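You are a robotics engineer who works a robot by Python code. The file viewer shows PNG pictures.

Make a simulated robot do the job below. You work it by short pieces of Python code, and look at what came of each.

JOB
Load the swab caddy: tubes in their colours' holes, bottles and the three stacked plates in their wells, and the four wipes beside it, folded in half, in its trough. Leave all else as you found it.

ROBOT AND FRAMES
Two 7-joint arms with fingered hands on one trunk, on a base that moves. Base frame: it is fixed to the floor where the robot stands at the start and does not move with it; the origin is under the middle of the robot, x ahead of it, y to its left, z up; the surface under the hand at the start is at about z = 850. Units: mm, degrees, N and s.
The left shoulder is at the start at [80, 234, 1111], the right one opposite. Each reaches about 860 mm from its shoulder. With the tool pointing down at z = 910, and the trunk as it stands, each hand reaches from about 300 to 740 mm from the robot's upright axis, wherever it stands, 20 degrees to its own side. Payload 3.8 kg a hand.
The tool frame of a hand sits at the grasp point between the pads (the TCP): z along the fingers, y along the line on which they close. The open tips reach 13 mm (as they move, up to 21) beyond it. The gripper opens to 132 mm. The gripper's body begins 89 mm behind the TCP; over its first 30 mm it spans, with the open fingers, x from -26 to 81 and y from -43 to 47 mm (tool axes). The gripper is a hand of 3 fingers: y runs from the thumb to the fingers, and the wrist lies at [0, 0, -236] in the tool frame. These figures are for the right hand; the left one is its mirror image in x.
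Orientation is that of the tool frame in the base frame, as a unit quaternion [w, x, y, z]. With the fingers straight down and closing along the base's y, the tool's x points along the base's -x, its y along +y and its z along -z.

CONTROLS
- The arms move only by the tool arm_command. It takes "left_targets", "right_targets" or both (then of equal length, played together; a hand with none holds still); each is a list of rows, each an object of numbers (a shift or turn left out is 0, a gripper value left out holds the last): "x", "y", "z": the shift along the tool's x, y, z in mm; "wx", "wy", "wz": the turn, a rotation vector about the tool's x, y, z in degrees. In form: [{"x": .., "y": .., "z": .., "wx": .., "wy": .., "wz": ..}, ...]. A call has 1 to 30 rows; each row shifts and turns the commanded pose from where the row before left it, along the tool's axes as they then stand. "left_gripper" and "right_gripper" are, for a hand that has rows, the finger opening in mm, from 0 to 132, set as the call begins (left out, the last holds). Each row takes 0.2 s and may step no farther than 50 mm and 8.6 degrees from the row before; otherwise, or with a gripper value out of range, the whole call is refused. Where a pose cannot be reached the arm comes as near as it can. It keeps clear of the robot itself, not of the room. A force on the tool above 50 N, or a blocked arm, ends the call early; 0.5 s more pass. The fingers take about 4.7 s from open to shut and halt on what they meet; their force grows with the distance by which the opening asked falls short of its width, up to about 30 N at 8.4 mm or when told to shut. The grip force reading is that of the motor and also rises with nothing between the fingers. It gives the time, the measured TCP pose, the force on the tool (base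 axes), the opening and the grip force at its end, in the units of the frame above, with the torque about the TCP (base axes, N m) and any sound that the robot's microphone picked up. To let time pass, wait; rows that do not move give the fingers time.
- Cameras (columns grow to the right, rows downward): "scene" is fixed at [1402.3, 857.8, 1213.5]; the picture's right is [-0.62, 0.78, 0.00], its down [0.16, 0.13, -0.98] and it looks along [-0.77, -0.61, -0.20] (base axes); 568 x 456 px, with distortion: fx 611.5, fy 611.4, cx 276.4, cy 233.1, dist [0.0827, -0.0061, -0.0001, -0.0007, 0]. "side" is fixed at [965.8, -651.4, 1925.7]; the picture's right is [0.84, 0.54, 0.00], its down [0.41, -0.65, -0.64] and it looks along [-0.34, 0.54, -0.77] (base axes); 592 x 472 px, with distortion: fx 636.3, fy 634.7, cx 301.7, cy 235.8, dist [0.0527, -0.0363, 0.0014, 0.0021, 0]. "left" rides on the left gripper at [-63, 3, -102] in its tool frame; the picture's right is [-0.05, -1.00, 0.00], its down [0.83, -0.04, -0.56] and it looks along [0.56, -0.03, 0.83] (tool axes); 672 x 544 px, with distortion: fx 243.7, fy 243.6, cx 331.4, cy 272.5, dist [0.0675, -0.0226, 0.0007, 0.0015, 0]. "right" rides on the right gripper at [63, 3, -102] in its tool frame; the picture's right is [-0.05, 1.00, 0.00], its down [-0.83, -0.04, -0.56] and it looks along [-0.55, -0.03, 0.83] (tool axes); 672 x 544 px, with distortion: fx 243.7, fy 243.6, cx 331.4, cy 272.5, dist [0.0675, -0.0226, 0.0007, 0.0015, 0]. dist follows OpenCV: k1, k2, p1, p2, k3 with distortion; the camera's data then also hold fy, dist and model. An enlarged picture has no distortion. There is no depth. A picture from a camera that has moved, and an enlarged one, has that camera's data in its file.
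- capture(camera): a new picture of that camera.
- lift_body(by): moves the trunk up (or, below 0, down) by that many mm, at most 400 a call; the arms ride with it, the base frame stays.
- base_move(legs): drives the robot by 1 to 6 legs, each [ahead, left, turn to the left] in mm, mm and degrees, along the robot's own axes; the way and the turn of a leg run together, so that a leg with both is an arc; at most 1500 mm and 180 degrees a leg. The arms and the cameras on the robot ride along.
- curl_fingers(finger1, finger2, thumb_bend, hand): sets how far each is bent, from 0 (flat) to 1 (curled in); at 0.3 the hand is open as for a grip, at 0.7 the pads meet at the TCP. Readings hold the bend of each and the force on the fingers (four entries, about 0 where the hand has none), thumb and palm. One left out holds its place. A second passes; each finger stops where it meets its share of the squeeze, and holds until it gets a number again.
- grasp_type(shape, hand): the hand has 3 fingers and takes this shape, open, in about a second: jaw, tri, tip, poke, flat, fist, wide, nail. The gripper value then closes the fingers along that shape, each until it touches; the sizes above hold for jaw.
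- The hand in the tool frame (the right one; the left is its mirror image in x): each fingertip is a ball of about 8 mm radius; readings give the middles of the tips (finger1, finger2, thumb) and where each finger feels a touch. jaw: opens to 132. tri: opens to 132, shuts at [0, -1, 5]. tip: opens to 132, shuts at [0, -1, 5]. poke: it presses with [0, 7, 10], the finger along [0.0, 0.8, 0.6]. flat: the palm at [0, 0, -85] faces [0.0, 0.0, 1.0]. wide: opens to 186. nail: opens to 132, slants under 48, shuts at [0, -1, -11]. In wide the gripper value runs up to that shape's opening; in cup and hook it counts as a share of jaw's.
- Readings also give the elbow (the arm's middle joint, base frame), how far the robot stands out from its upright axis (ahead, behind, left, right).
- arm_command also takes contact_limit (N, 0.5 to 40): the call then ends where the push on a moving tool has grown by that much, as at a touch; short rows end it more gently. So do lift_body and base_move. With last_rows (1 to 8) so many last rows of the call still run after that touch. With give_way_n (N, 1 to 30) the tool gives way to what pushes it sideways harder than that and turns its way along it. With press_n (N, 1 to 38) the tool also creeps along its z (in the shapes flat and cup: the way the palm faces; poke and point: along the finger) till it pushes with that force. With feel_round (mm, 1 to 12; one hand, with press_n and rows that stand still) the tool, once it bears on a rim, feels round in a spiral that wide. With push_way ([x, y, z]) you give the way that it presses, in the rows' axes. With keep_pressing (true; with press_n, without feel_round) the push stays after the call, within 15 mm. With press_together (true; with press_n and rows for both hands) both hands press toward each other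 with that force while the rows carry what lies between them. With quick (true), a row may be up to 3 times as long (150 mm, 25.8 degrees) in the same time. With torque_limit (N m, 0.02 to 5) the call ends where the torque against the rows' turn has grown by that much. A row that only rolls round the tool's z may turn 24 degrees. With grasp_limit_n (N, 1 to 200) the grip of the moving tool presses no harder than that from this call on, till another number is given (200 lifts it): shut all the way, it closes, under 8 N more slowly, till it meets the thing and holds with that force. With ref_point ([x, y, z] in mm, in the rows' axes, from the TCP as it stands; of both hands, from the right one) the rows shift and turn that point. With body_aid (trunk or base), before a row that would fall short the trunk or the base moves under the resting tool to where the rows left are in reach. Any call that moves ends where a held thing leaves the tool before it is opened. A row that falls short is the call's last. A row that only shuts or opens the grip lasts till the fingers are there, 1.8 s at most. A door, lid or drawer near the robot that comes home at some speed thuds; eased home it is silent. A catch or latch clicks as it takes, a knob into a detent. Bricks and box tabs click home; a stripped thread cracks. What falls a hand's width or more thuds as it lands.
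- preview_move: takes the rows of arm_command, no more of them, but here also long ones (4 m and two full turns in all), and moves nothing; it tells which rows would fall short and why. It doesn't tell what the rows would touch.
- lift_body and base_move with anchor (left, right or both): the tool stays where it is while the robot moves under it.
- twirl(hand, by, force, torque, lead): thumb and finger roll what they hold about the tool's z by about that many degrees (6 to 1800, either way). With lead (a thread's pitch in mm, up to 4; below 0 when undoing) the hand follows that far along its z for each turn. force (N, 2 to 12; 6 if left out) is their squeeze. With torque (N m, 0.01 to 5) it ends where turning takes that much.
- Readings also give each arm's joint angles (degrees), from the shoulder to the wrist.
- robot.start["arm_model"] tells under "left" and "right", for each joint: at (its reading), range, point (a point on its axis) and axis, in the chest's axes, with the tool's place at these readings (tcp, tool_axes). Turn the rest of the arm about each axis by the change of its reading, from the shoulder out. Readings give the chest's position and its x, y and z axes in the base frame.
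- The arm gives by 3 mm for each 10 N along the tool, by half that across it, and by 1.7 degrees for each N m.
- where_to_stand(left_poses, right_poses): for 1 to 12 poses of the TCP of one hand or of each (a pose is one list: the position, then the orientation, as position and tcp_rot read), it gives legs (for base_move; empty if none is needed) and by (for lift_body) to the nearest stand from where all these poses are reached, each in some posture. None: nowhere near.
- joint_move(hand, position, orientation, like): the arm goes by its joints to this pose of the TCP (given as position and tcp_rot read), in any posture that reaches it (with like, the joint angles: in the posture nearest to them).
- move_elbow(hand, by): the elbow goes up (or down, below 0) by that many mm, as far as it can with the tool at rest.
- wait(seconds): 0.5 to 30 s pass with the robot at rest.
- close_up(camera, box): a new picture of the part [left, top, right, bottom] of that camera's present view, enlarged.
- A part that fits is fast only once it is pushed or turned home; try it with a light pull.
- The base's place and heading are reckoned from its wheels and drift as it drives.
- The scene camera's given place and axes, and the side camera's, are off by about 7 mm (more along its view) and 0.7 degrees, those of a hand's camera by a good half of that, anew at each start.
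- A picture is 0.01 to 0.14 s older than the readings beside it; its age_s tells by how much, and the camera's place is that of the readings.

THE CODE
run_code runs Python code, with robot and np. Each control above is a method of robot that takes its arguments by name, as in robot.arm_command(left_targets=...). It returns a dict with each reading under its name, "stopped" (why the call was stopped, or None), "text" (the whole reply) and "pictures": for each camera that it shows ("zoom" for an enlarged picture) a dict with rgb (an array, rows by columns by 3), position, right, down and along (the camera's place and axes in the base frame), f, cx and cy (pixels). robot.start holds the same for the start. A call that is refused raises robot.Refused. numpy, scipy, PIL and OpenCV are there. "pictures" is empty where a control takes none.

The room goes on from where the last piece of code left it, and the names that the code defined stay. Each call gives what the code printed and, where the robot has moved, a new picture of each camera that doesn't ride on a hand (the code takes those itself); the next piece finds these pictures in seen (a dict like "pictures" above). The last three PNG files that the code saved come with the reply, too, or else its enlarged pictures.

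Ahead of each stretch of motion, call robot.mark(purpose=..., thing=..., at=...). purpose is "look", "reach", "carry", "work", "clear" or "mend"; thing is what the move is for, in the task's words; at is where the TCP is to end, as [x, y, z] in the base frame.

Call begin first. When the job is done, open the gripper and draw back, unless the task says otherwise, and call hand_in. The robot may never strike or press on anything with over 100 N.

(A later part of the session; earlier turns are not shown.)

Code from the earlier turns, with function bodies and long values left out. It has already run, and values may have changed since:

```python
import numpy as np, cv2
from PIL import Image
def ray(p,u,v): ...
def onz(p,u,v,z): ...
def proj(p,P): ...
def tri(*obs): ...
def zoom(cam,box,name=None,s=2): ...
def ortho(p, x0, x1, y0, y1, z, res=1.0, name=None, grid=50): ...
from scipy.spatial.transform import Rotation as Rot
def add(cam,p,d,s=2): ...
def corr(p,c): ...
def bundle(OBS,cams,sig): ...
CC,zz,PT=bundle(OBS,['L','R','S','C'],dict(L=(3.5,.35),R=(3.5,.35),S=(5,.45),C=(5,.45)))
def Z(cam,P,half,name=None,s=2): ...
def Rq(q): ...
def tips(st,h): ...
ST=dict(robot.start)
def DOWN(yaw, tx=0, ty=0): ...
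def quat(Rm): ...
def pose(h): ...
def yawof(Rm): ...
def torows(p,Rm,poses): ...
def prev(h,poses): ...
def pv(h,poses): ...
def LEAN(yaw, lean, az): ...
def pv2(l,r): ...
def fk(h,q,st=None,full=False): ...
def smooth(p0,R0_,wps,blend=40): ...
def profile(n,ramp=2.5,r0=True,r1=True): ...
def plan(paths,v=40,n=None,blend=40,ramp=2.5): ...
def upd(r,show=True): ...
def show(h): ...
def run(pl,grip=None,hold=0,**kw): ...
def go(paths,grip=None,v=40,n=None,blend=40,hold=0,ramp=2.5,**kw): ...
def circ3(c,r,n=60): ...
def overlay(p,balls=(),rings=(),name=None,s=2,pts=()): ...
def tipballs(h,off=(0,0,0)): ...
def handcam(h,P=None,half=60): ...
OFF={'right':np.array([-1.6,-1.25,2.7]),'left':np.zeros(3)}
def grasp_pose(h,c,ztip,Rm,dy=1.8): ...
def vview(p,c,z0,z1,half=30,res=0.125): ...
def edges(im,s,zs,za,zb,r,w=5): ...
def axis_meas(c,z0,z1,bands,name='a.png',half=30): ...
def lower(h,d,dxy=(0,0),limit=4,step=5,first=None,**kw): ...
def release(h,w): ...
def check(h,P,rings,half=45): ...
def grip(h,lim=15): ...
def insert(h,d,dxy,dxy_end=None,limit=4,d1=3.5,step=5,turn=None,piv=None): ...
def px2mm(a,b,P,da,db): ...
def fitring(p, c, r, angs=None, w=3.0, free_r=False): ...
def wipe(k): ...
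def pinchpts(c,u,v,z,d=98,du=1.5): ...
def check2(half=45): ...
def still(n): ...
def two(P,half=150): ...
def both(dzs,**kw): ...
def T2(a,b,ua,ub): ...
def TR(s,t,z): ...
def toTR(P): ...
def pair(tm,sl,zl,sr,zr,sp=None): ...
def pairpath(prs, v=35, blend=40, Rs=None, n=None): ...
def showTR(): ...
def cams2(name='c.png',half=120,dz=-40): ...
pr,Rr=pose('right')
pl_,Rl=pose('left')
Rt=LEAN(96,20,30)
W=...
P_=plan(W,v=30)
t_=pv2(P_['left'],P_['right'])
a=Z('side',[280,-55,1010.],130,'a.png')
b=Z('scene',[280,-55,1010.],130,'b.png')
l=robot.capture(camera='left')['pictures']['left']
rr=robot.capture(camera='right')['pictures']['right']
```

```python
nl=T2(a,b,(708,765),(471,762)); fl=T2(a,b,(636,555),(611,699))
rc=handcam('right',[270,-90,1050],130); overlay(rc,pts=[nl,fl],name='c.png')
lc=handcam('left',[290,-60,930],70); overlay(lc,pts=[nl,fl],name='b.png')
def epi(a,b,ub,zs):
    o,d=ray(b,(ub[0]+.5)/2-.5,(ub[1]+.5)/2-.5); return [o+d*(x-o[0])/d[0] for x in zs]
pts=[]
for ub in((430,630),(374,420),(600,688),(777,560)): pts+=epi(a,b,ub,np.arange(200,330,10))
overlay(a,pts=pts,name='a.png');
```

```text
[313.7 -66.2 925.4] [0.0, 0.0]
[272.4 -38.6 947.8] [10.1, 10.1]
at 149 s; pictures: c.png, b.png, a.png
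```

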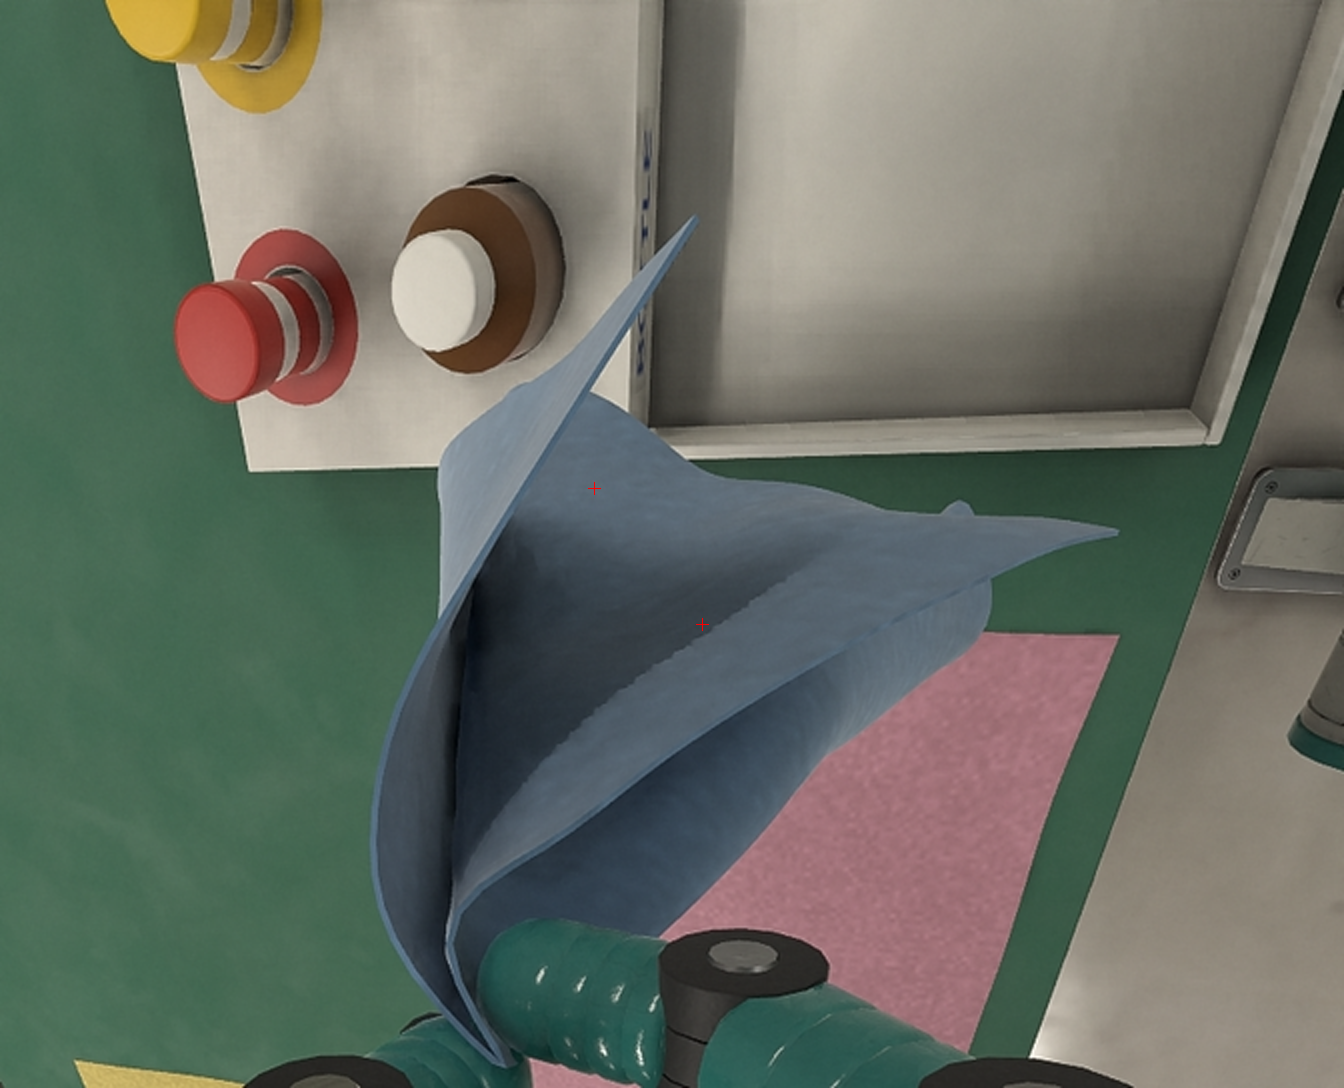

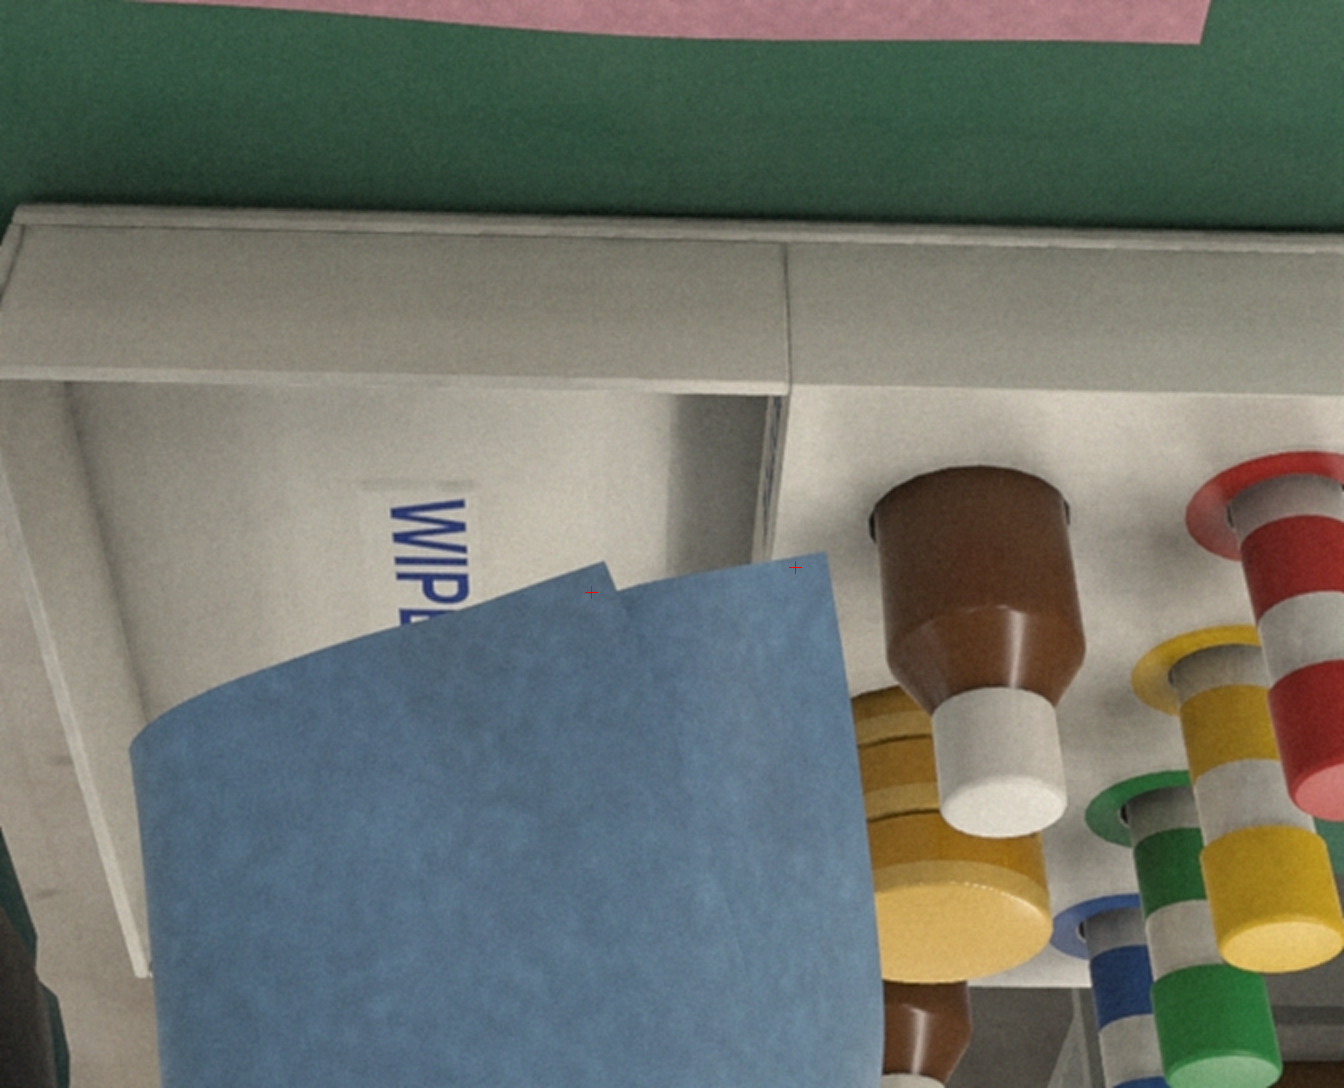

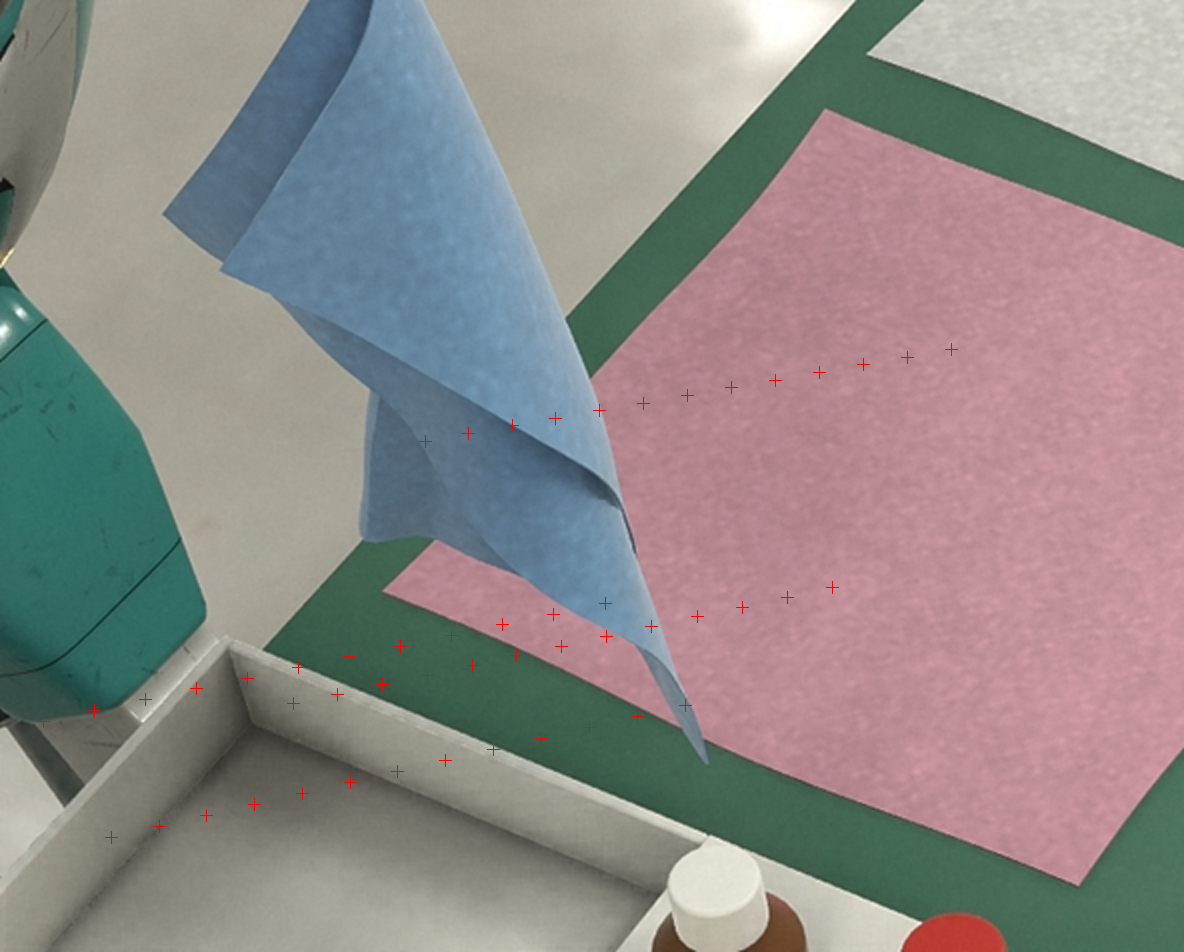

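```python
print('nr');nr=T2(a,rc,(163,214),(1118,532)); print('fr');fr=T2(a,rc,(220,269),(697,216))
print(tips(ST,'right')+OFF['right'])
# feet, for later stands
for uv in((1228-672,45),(1228-672,68),(1193-672,120),(1270-672,80),(1208-672,170)): print(onz(rr,*uv,30),onz(rr,*uv,450))
```

```text
nr
[ 202.1 -103.8 1106.8] [0.7, 0.7]
fr
[ 260.9 -135.4 1143. ] [0.3, 0.3]
[[ 254.6  -73.3 1202.3]
 [ 265.2  -47.8 1207.9]
 [ 263.3  -60.6 1207.8]]
[-106.2 -108.9   30. ] [   8.7 -119.1  450. ]
[-137.4  -52.5   30. ] [-12.1 -81.5 450. ]
[-110.2   99.    30. ] [  6.   19.6 450. ]
[-272.   -27.9   30. ] [-102.   -65.1  450. ]
[-249.6  267.5   30. ] [-87. 132. 450.]
at 149 s; pictures: none, as the robot has not moved
```

```python
Rr=LEAN(20,20,30); RLc=LEAN(125,58,-55)
cexp=np.array([380,30,1215.])+Rot.from_euler('z',-76,degrees=True).apply(nr-np.array([265.8,-60,1206.5])); print(cexp)
W={'right':[(np.array([380,30,1215.]),Rr)],'left':[(np.array([250,200,1080.]),LEAN(110,30,-55),60),(cexp-RLc[:,2]*65,RLc)]}
P_=plan(W,v=32); t_=pv2(P_['left'],P_['right']); print(len(P_['left']),t_)
robot.mark(purpose='mend',thing='blue wipe',at=cexp.tolist())
if t_.startswith('every'):
    run(P_,{'left':50},hold=3); a,b=two(cexp+[20,-10,0],110)
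    lc=handcam('left',cexp,130); rc=handcam('right',cexp,130); Image.fromarray(np.hstack([lc['rgb'],rc['rgb']])).save('c.png')
```

```text
[ 322.1   81.2 1115.3]
16 every row is in reach
t: 152.6 | stopped: None t 152.6
right pos [ 380.    30.  1214.6] yaw 20.4 zaxis [0.297, 0.168, -0.94] F [0.2, 0.3, -0.2] T [-0.04, 0.03, -0.02] w 0.0 gf 20.2 ff [0.1, 0.0, 0.0, 0.0, 0.1, 0.0] 
   tips [[12.3, 10.7, 1.5], [-12.2, -2.9, 3.9], [0.1, -0.1, 1.2]] q [142.9, 30.6, -69.0, 45.2, -81.5, 99.5, 120.6]
left pos [ 290.1  126.5 1149.9] yaw 124.7 zaxis [0.482, -0.701, -0.526] F [0.7, 0.6, -0.3] T [-0.08, 0.03, -0.15] w 49.5 gf 0.1 ff [0.1, 0.0, 0.1, 0.1, 0.0, 0.0] 
   tips [[-11.9, 33.2, 4.0], [11.9, 32.1, 5.7], [0.1, -33.9, 3.8]] q [108.0, 93.5, -56.5, 119.5, -66.4, 44.3, 90.8]
at 154 s; pictures: scene, side, a.png, b.png, c.png
```

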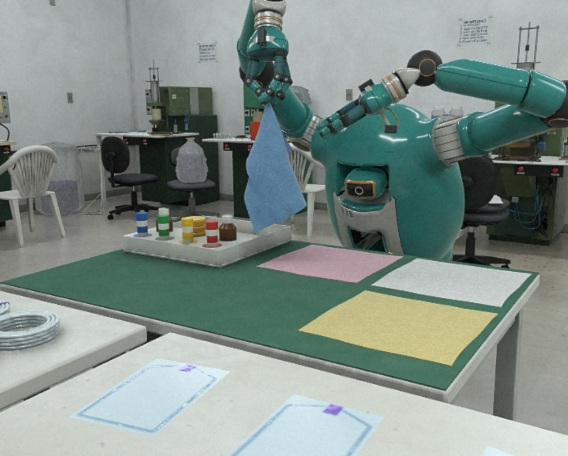

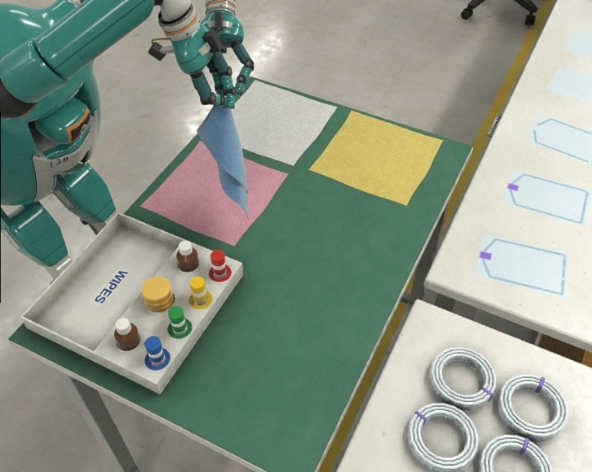

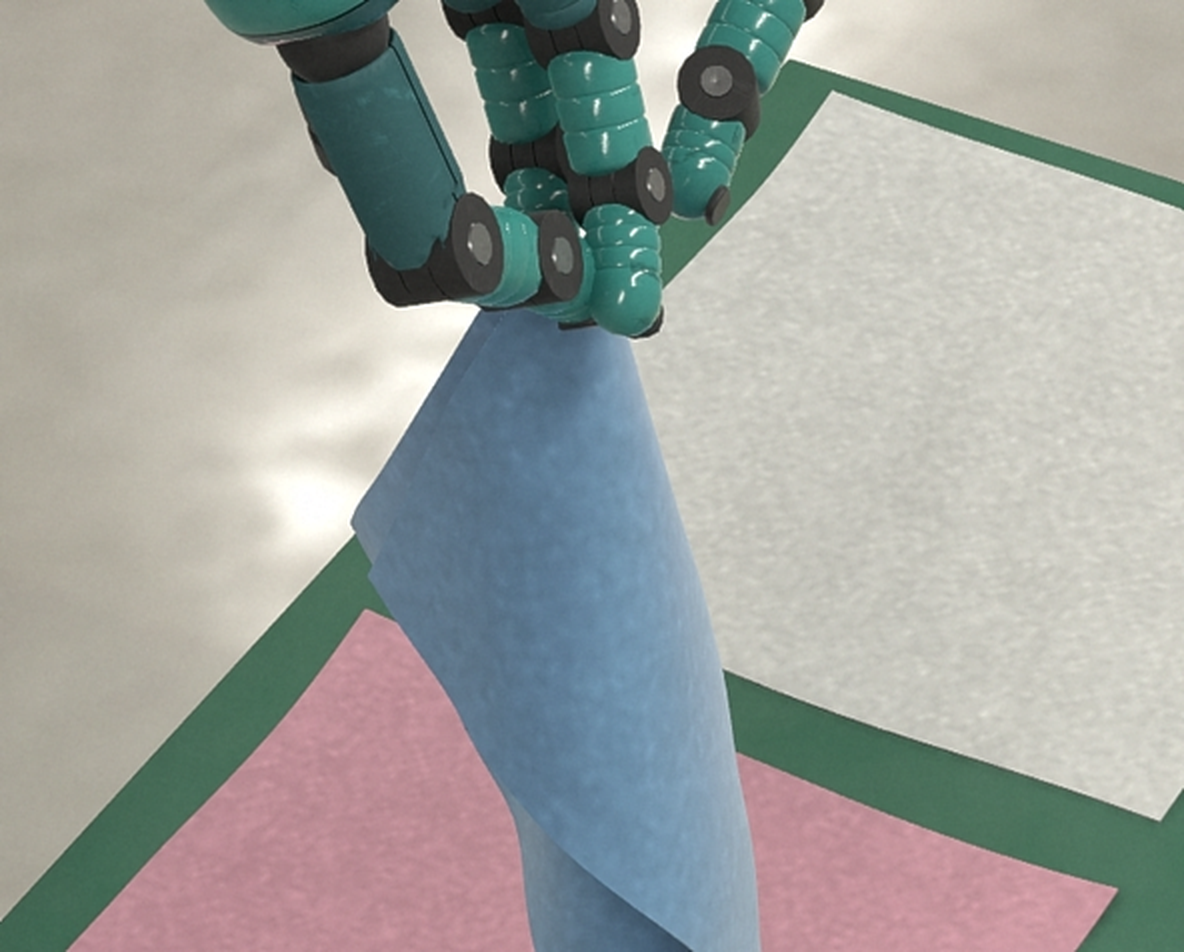

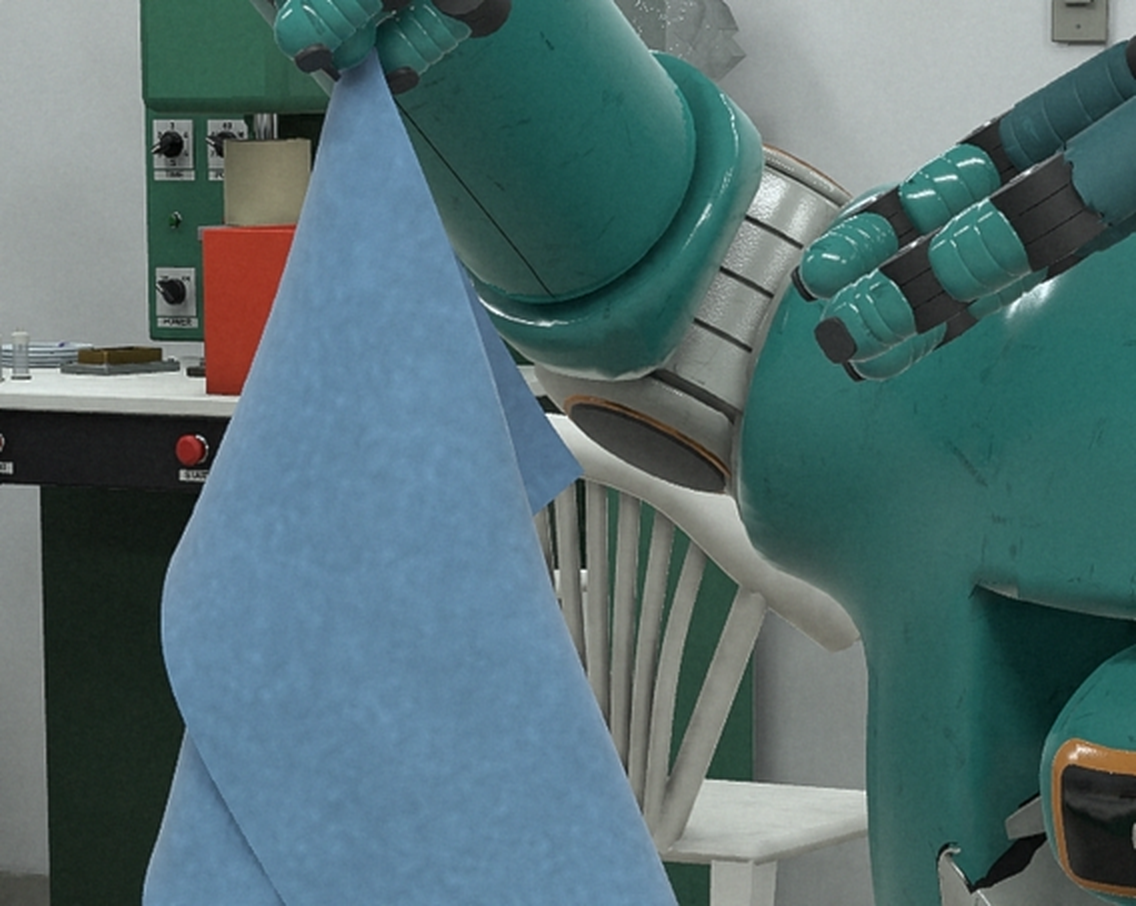

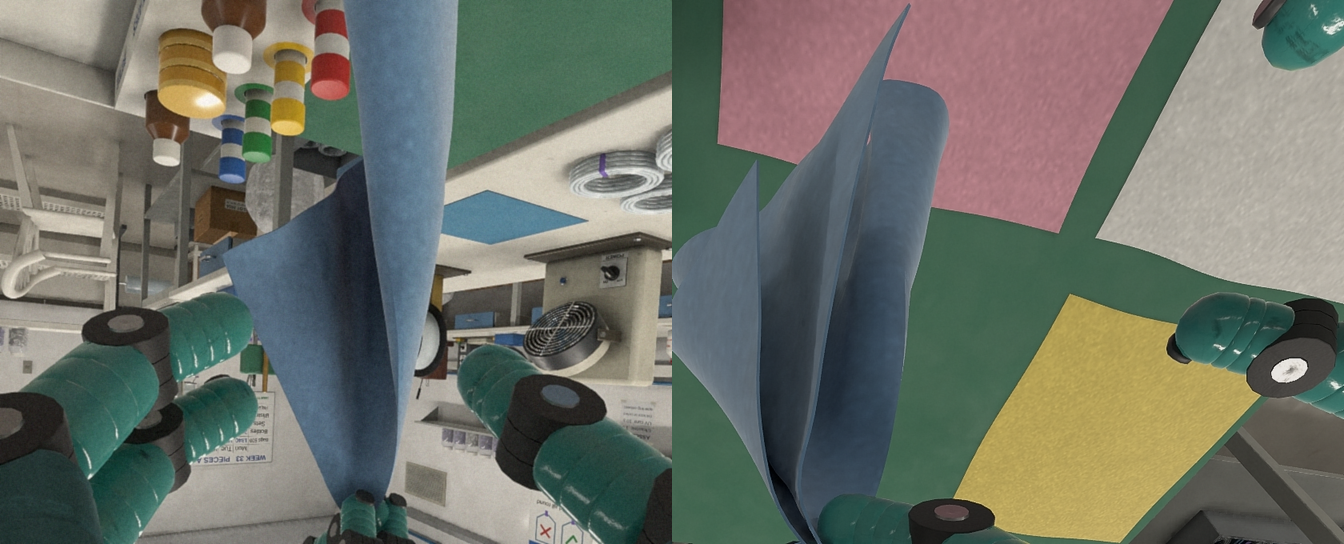

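```python
nr=T2(a,b,(352,523),(583,471))
print(tri((lc,225,255),(rc,908-672,4)))
print('fr',tri((a,369/2,574/2),(rc,756-672,160)))
# points on the two edges: scene rays against right-camera lines
def edgept(p1,uv1,p2,l0,l1):
    o,d=ray(p1,*uv1); o2,da=ray(p2,*l0); _,db=ray(p2,*l1); n=np.cross(da,db); return o+d*((o2-o)@n)/(d@n)
up=edgept(b,(520/2,372/2),a,(352/2,523/2),(430/2,385/2)); dn=edgept(b,(537/2,512/2),lc,(225,255),(290,222))
e1=(up-nr)/np.linalg.norm(up-nr); e2=(dn-nr)/np.linalg.norm(dn-nr); print(up,dn,np.round(e1,2).tolist(),np.round(e2,2).tolist(),e1@e2)
n=np.cross(e1,e2); n/=np.linalg.norm(n); print('normal',np.round(n,2).tolist(), 'bisector',np.round((e1+e2)/np.linalg.norm(e1+e2),2).tolist())
P=pose('left')[0]+OFF['left']; a2=Z('side',P,55); b2=Z('scene',P,55); overlay(a2,tipballs('left',OFF['left']),name='a.png'); overlay(b2,tipballs('left',OFF['left']),name='b.png');
```

```text
[ 296.1   39.  1106.1] [0.8, 0.8]
(array([ 297.1,   37.2, 1107.6]), [3.7, 3.7])
fr (array([ 327.3,    8.4, 1126.6]), [1.0, 1.0])
[ 313.1   33.1 1131.8] [ 315.7   40.1 1097.8] [0.54, -0.19, 0.82] [0.92, 0.05, -0.39] 0.17206066546572654
normal [0.03, 0.98, 0.2] bisector [0.96, -0.09, 0.28]
at 154 s; pictures: a.png, b.png
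```

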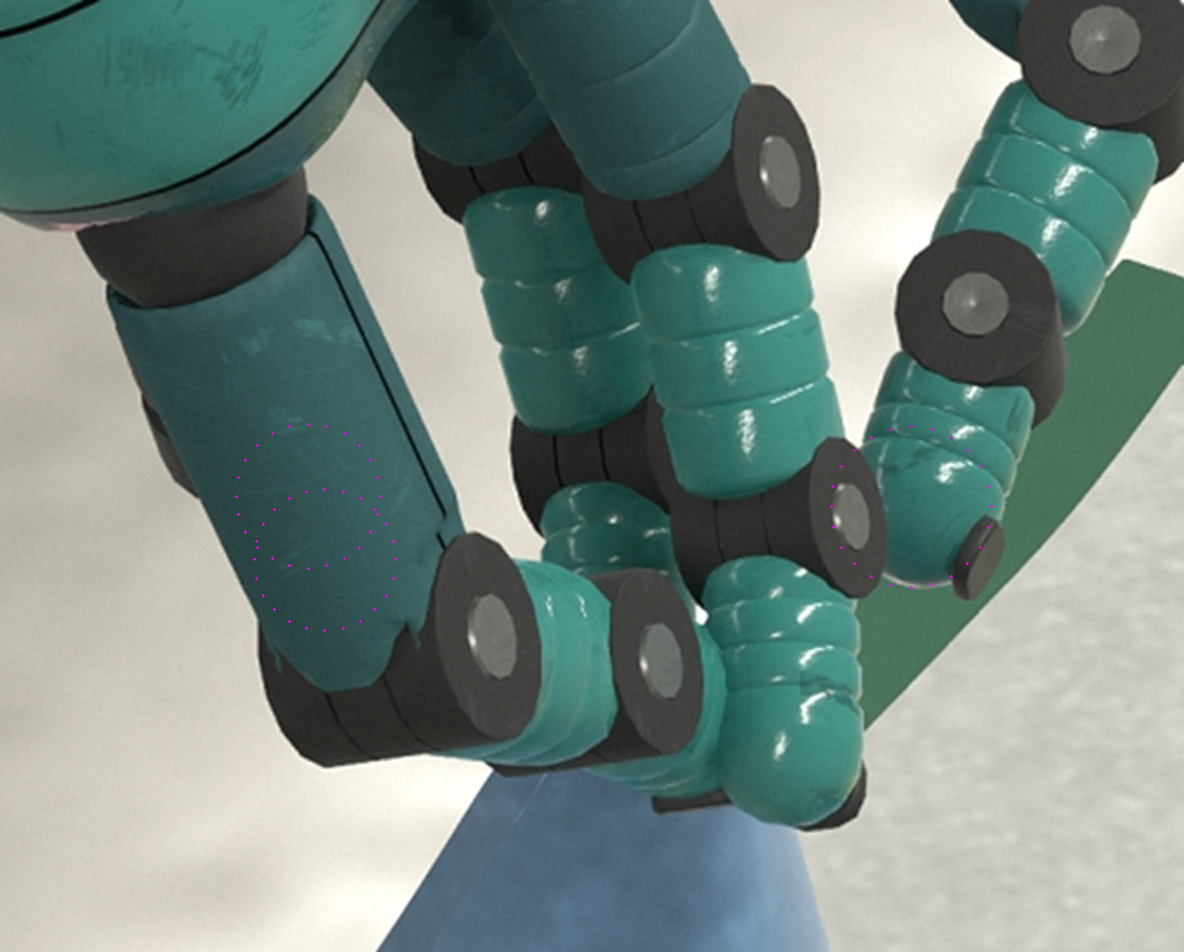

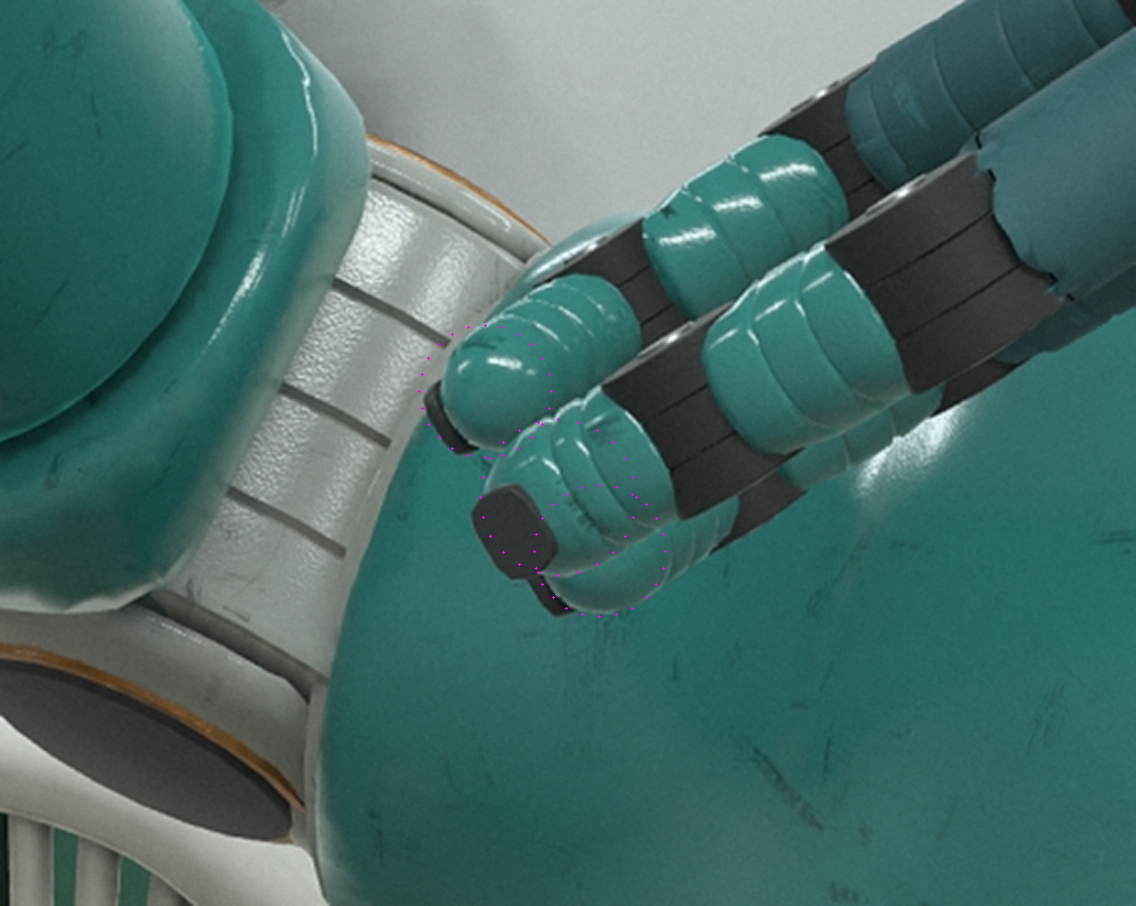

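```python
RLc=LEAN(168,66,-12); pin=np.array([326,36.,1112]); so=pin-RLc[:,2]*55-OFF['left']
W={'left':[(so+[-12,25,6],LEAN(160,64,-20),30),(so,RLc)]}
P_=plan(W,v=30); t_=pv('left',P_['left']+[(pin-OFF['left'],RLc)]); print(len(P_['left']),t_)
if t_.startswith('every'):
    run(P_,{'left':22},hold=1); a,b=two(pin+[-15,0,0],75)
    lc=handcam('left',pin,110); rc=handcam('right',pin,110); Image.fromarray(np.hstack([overlay(lc,pts=[pin,nr],s=1),overlay(rc,pts=[pin,nr],s=1)])).save('c.png')
```

```text
11 every row is in reach
t: 156.9 | stopped: None t 156.9
left pos [ 275.9   51.6 1135.4] yaw 168.2 zaxis [0.893, -0.187, -0.41] F [0.5, 0.7, -0.2] T [-0.04, 0.01, -0.12] w 20.7 gf 0.0 ff [0.0, 0.1, 0.0, 0.0, 0.1, 0.1] 
   tips [[-12.4, 18.9, 7.2], [11.8, 19.7, 5.1], [0.4, -19.2, 4.0]] q [109.8, 54.5, -48.7, 138.1, -134.2, 103.8, 172.4]
at 157 s; pictures: scene, side, a.png, b.png, c.png
```

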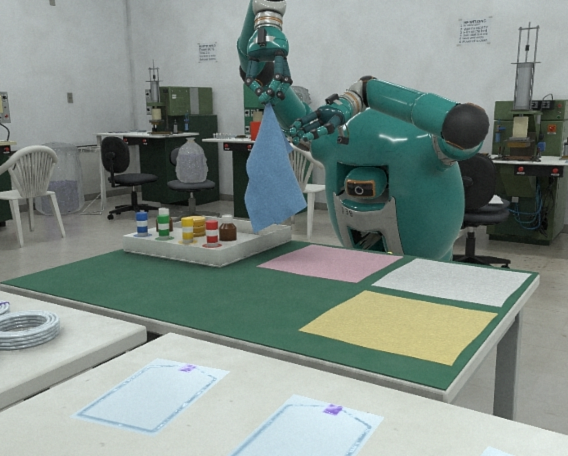

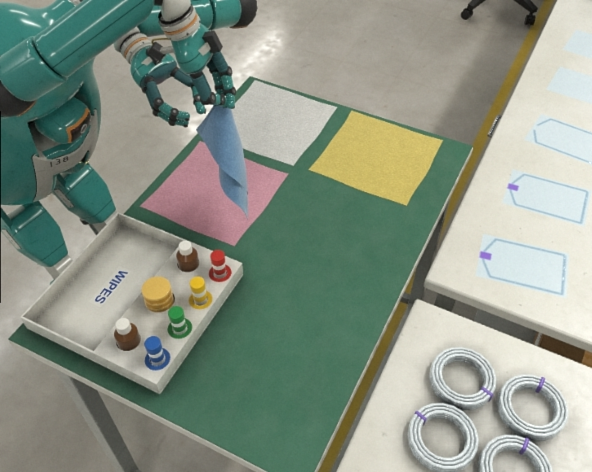

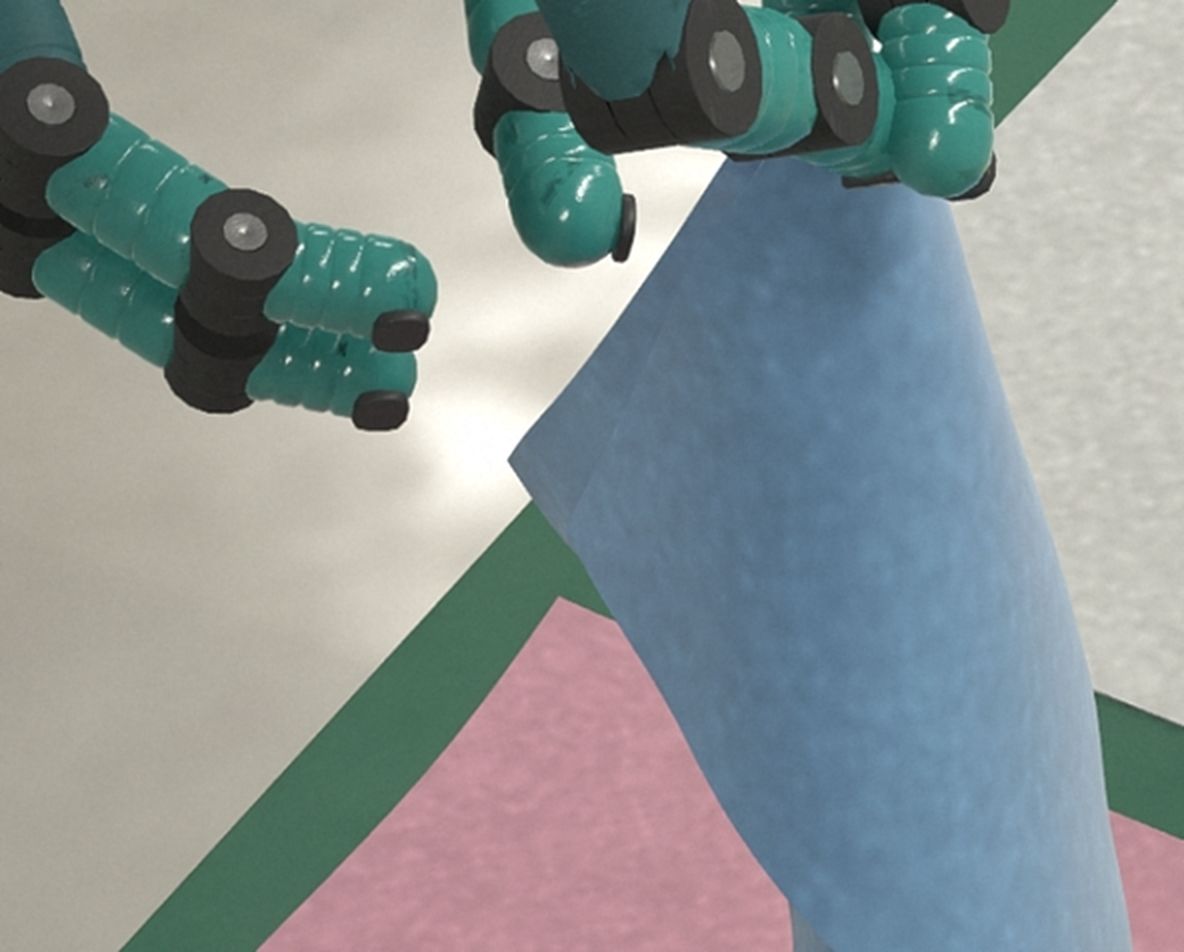

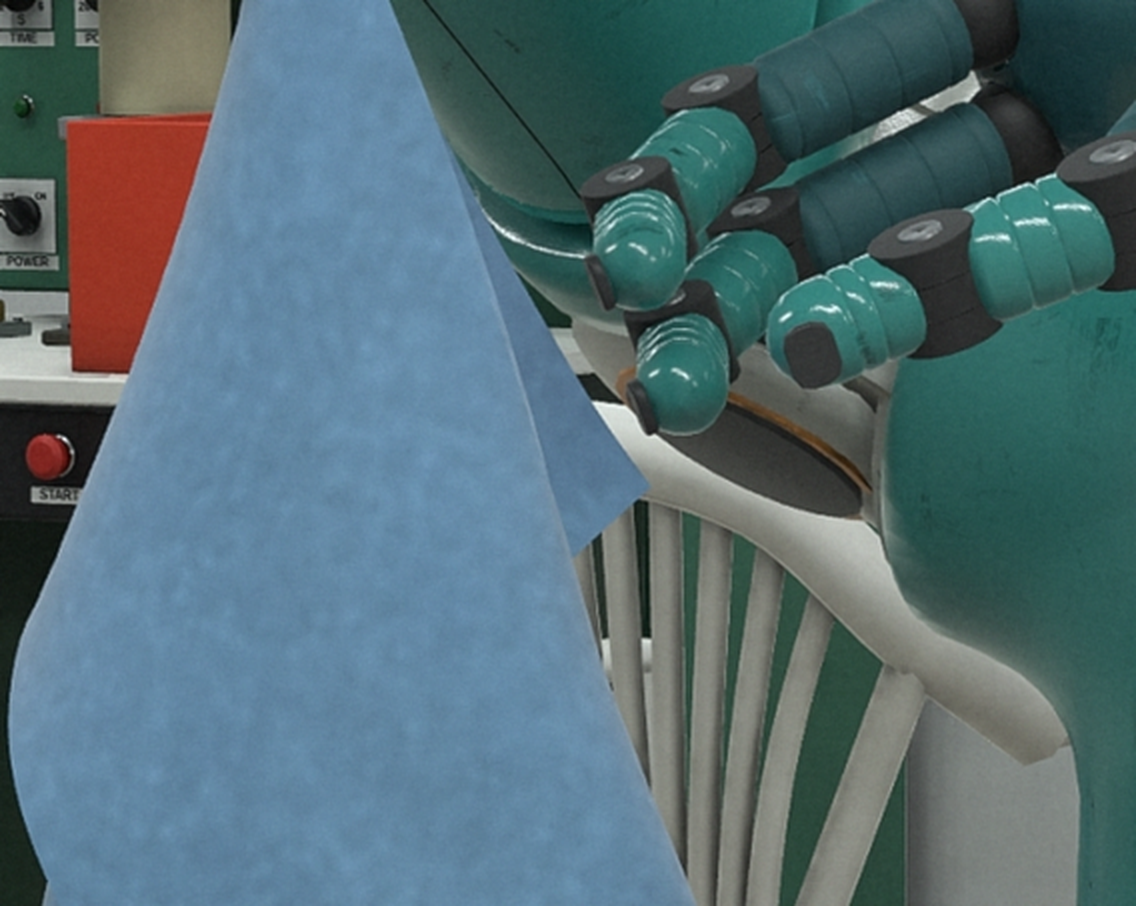

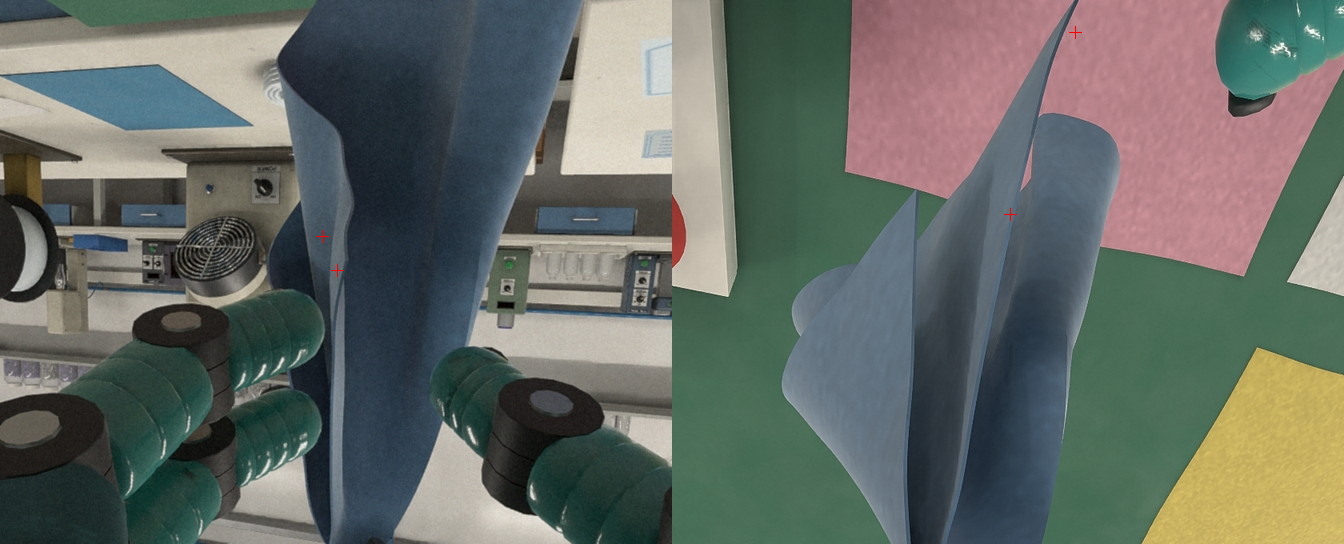

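```python
p,Rl=pose('left'); ty_=Rl[:,1]; tz=Rl[:,2]
go({'left':[(p+ty_*5.5+tz*16,Rl,10),(p+ty_*5.5+tz*52,Rl)]},v=16)
lc=handcam('left',pose('left')[0],110); l1=lc['rgb']
grip('left',20); r=upd(robot.arm_command(left_targets=still(2))); show('left')
lc=handcam('left',pose('left')[0],110); Image.fromarray(np.hstack([l1,lc['rgb']])).save('c.png'); a,b=two(pin+[-5,0,0],75)
```

```text
t: 158.6 | stopped: None t 158.6
left pos [ 321.5   35.9 1114.1] yaw 168.1 zaxis [0.892, -0.187, -0.411] F [0.6, 0.6, -0.2] T [-0.04, 0.0, -0.11] w 20.7 gf 0.0 ff [0.0, 0.0, 0.1, 0.1, 0.0, 0.0] 
   tips [[-12.4, 18.9, 7.2], [11.8, 19.7, 5.1], [0.4, -19.2, 4.0]] q [106.5, 52.3, -52.6, 130.5, -141.4, 97.0, 168.5]
t: 160.0 | stopped: None t 160.0
left pos [ 321.2   36.1 1114.3] yaw 168.1 zaxis [0.892, -0.188, -0.41] F [0.3, 0.7, 0.5] T [-0.02, 0.04, -0.12] w 0.0 gf 10.7 ff [0.1, 0.0, 0.0, 0.0, 0.0, 0.0] 
   tips [[-11.9, 5.3, 6.2], [11.8, 6.2, 6.7], [0.0, -7.9, 5.7]] q [106.5, 52.3, -52.6, 130.6, -141.4, 97.1, 168.6]
t: 160.8 | stopped: None t 160.8
left pos [ 321.4   36.1 1114.9] yaw 168.1 zaxis [0.892, -0.188, -0.41] F [1.0, 0.6, 1.4] T [-0.03, 0.01, -0.12] w 0.0 gf 20.1 ff [0.0, 0.1, 0.0, 0.0, 0.0, 0.1] 
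   tips [[-12.2, 2.6, 6.6], [12.4, 5.3, 4.3], [0.3, -4.3, 5.5]] q [106.5, 52.3, -52.5, 130.6, -141.4, 97.1, 168.5]
at 164 s; pictures: scene, side, c.png, a.png, b.png
```

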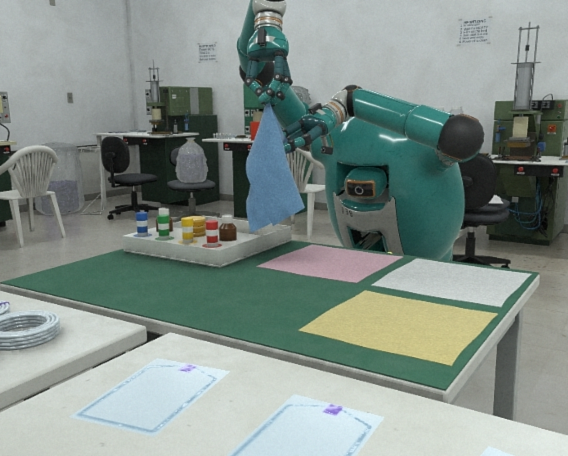

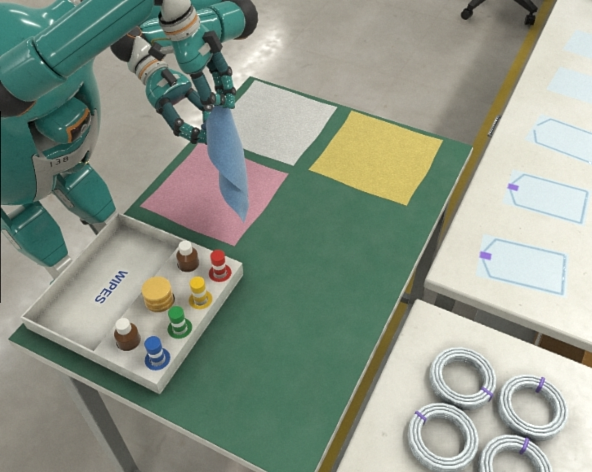

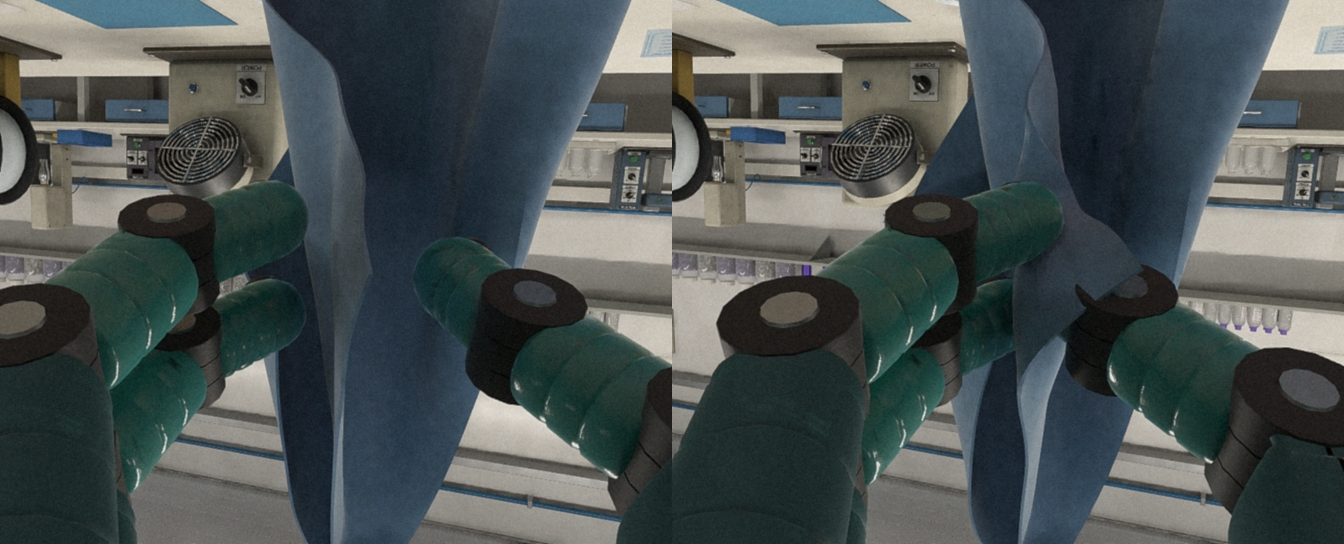

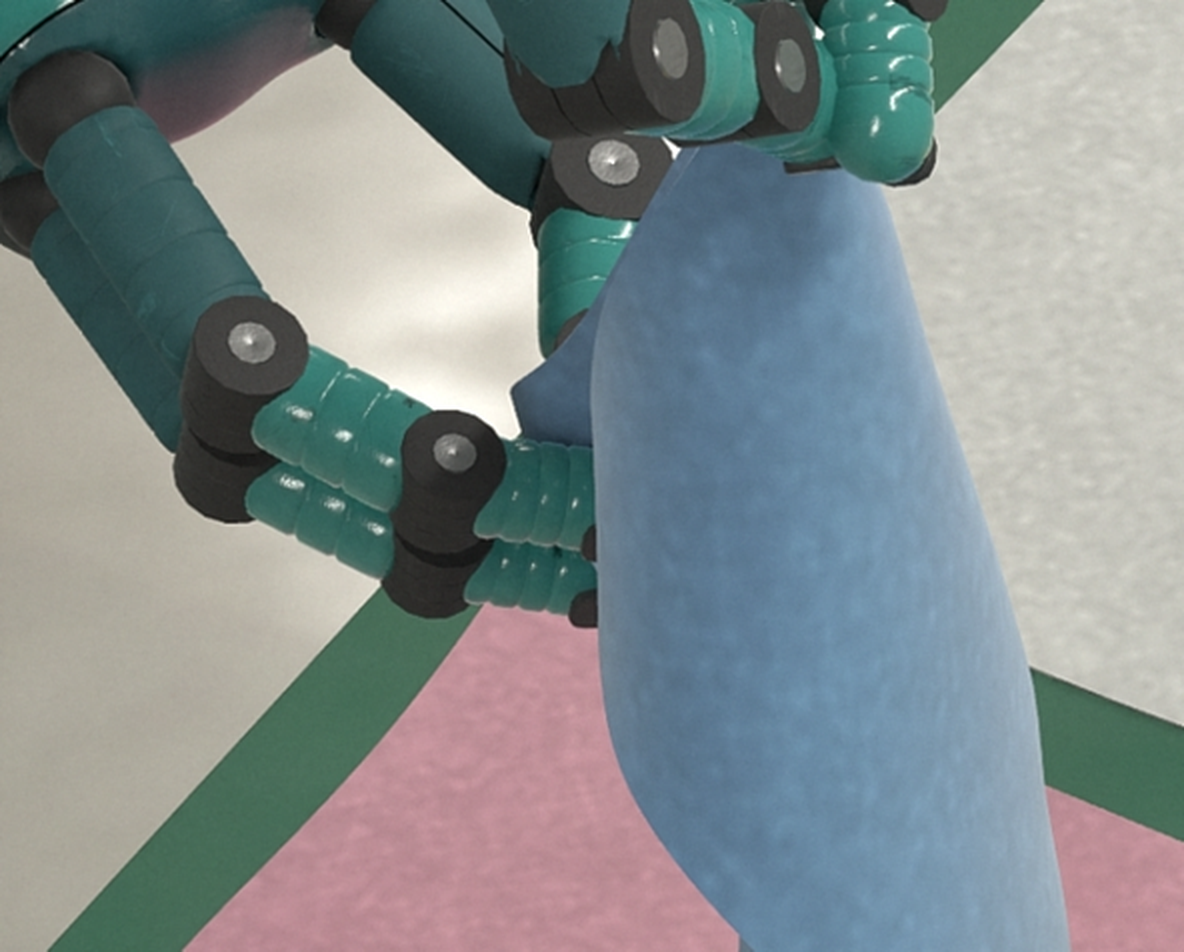

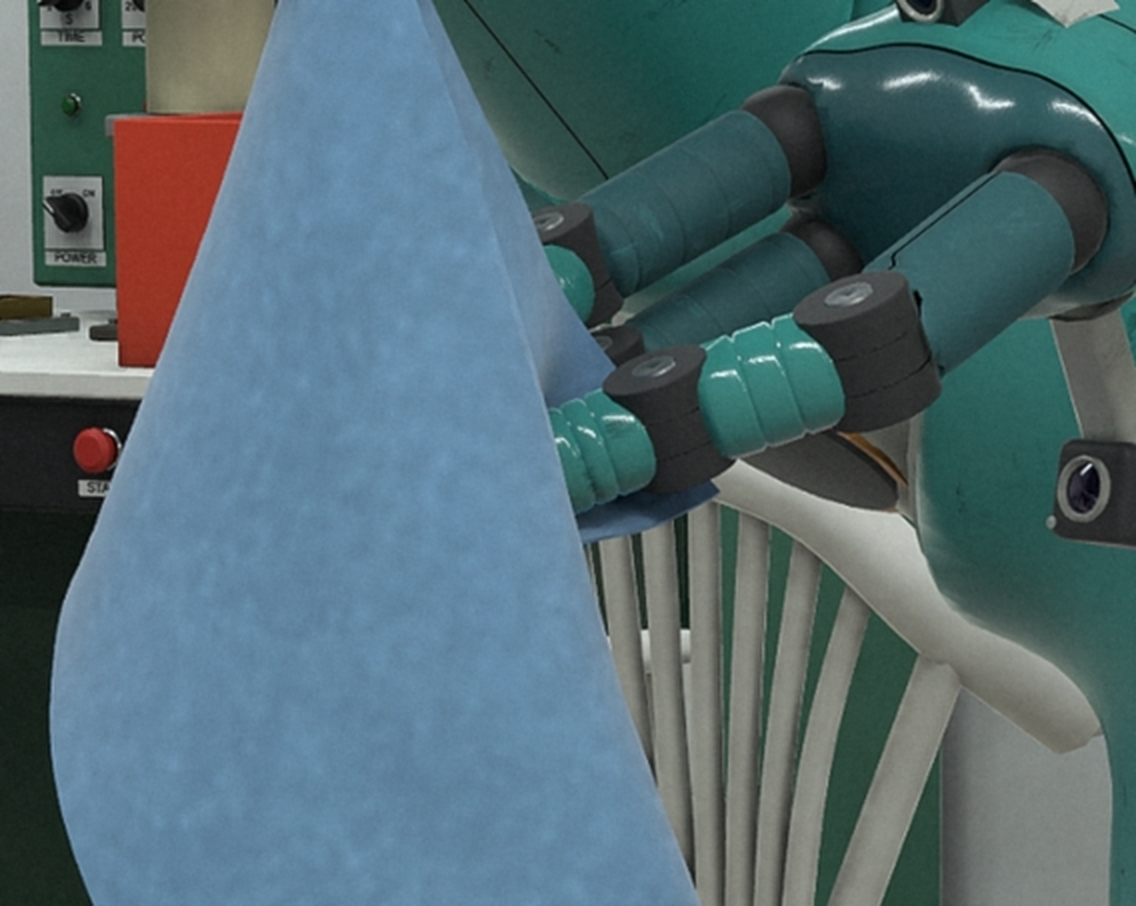

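```python
RLh=LEAN(105,20,-75)
W={'left':[(np.array([318,70,1170.]),LEAN(140,45,-40),40),(np.array([345,92,1208.]),RLh)],'right':[(np.array([378,12,1215.]),pose('right')[1],20),(np.array([370,0,1212.]),LEAN(30,20,45))]}
P_=plan(W,v=30); t_=pv2(P_['left'],P_['right']); print(len(P_['left']),t_)
print([round(float(np.linalg.norm(l[0]+OFF['left']+l[1][:,2]*5-(r_[0]+OFF['right']+r_[1]@[8,4,0])))) for l,r_ in zip(P_['left'],P_['right'])])
```

```text
17 every row is in reach
[108, 104, 98, 93, 89, 86, 83, 81, 80, 79, 80, 80, 81, 83, 85, 87, 87]
at 168 s; pictures: scene, side
```

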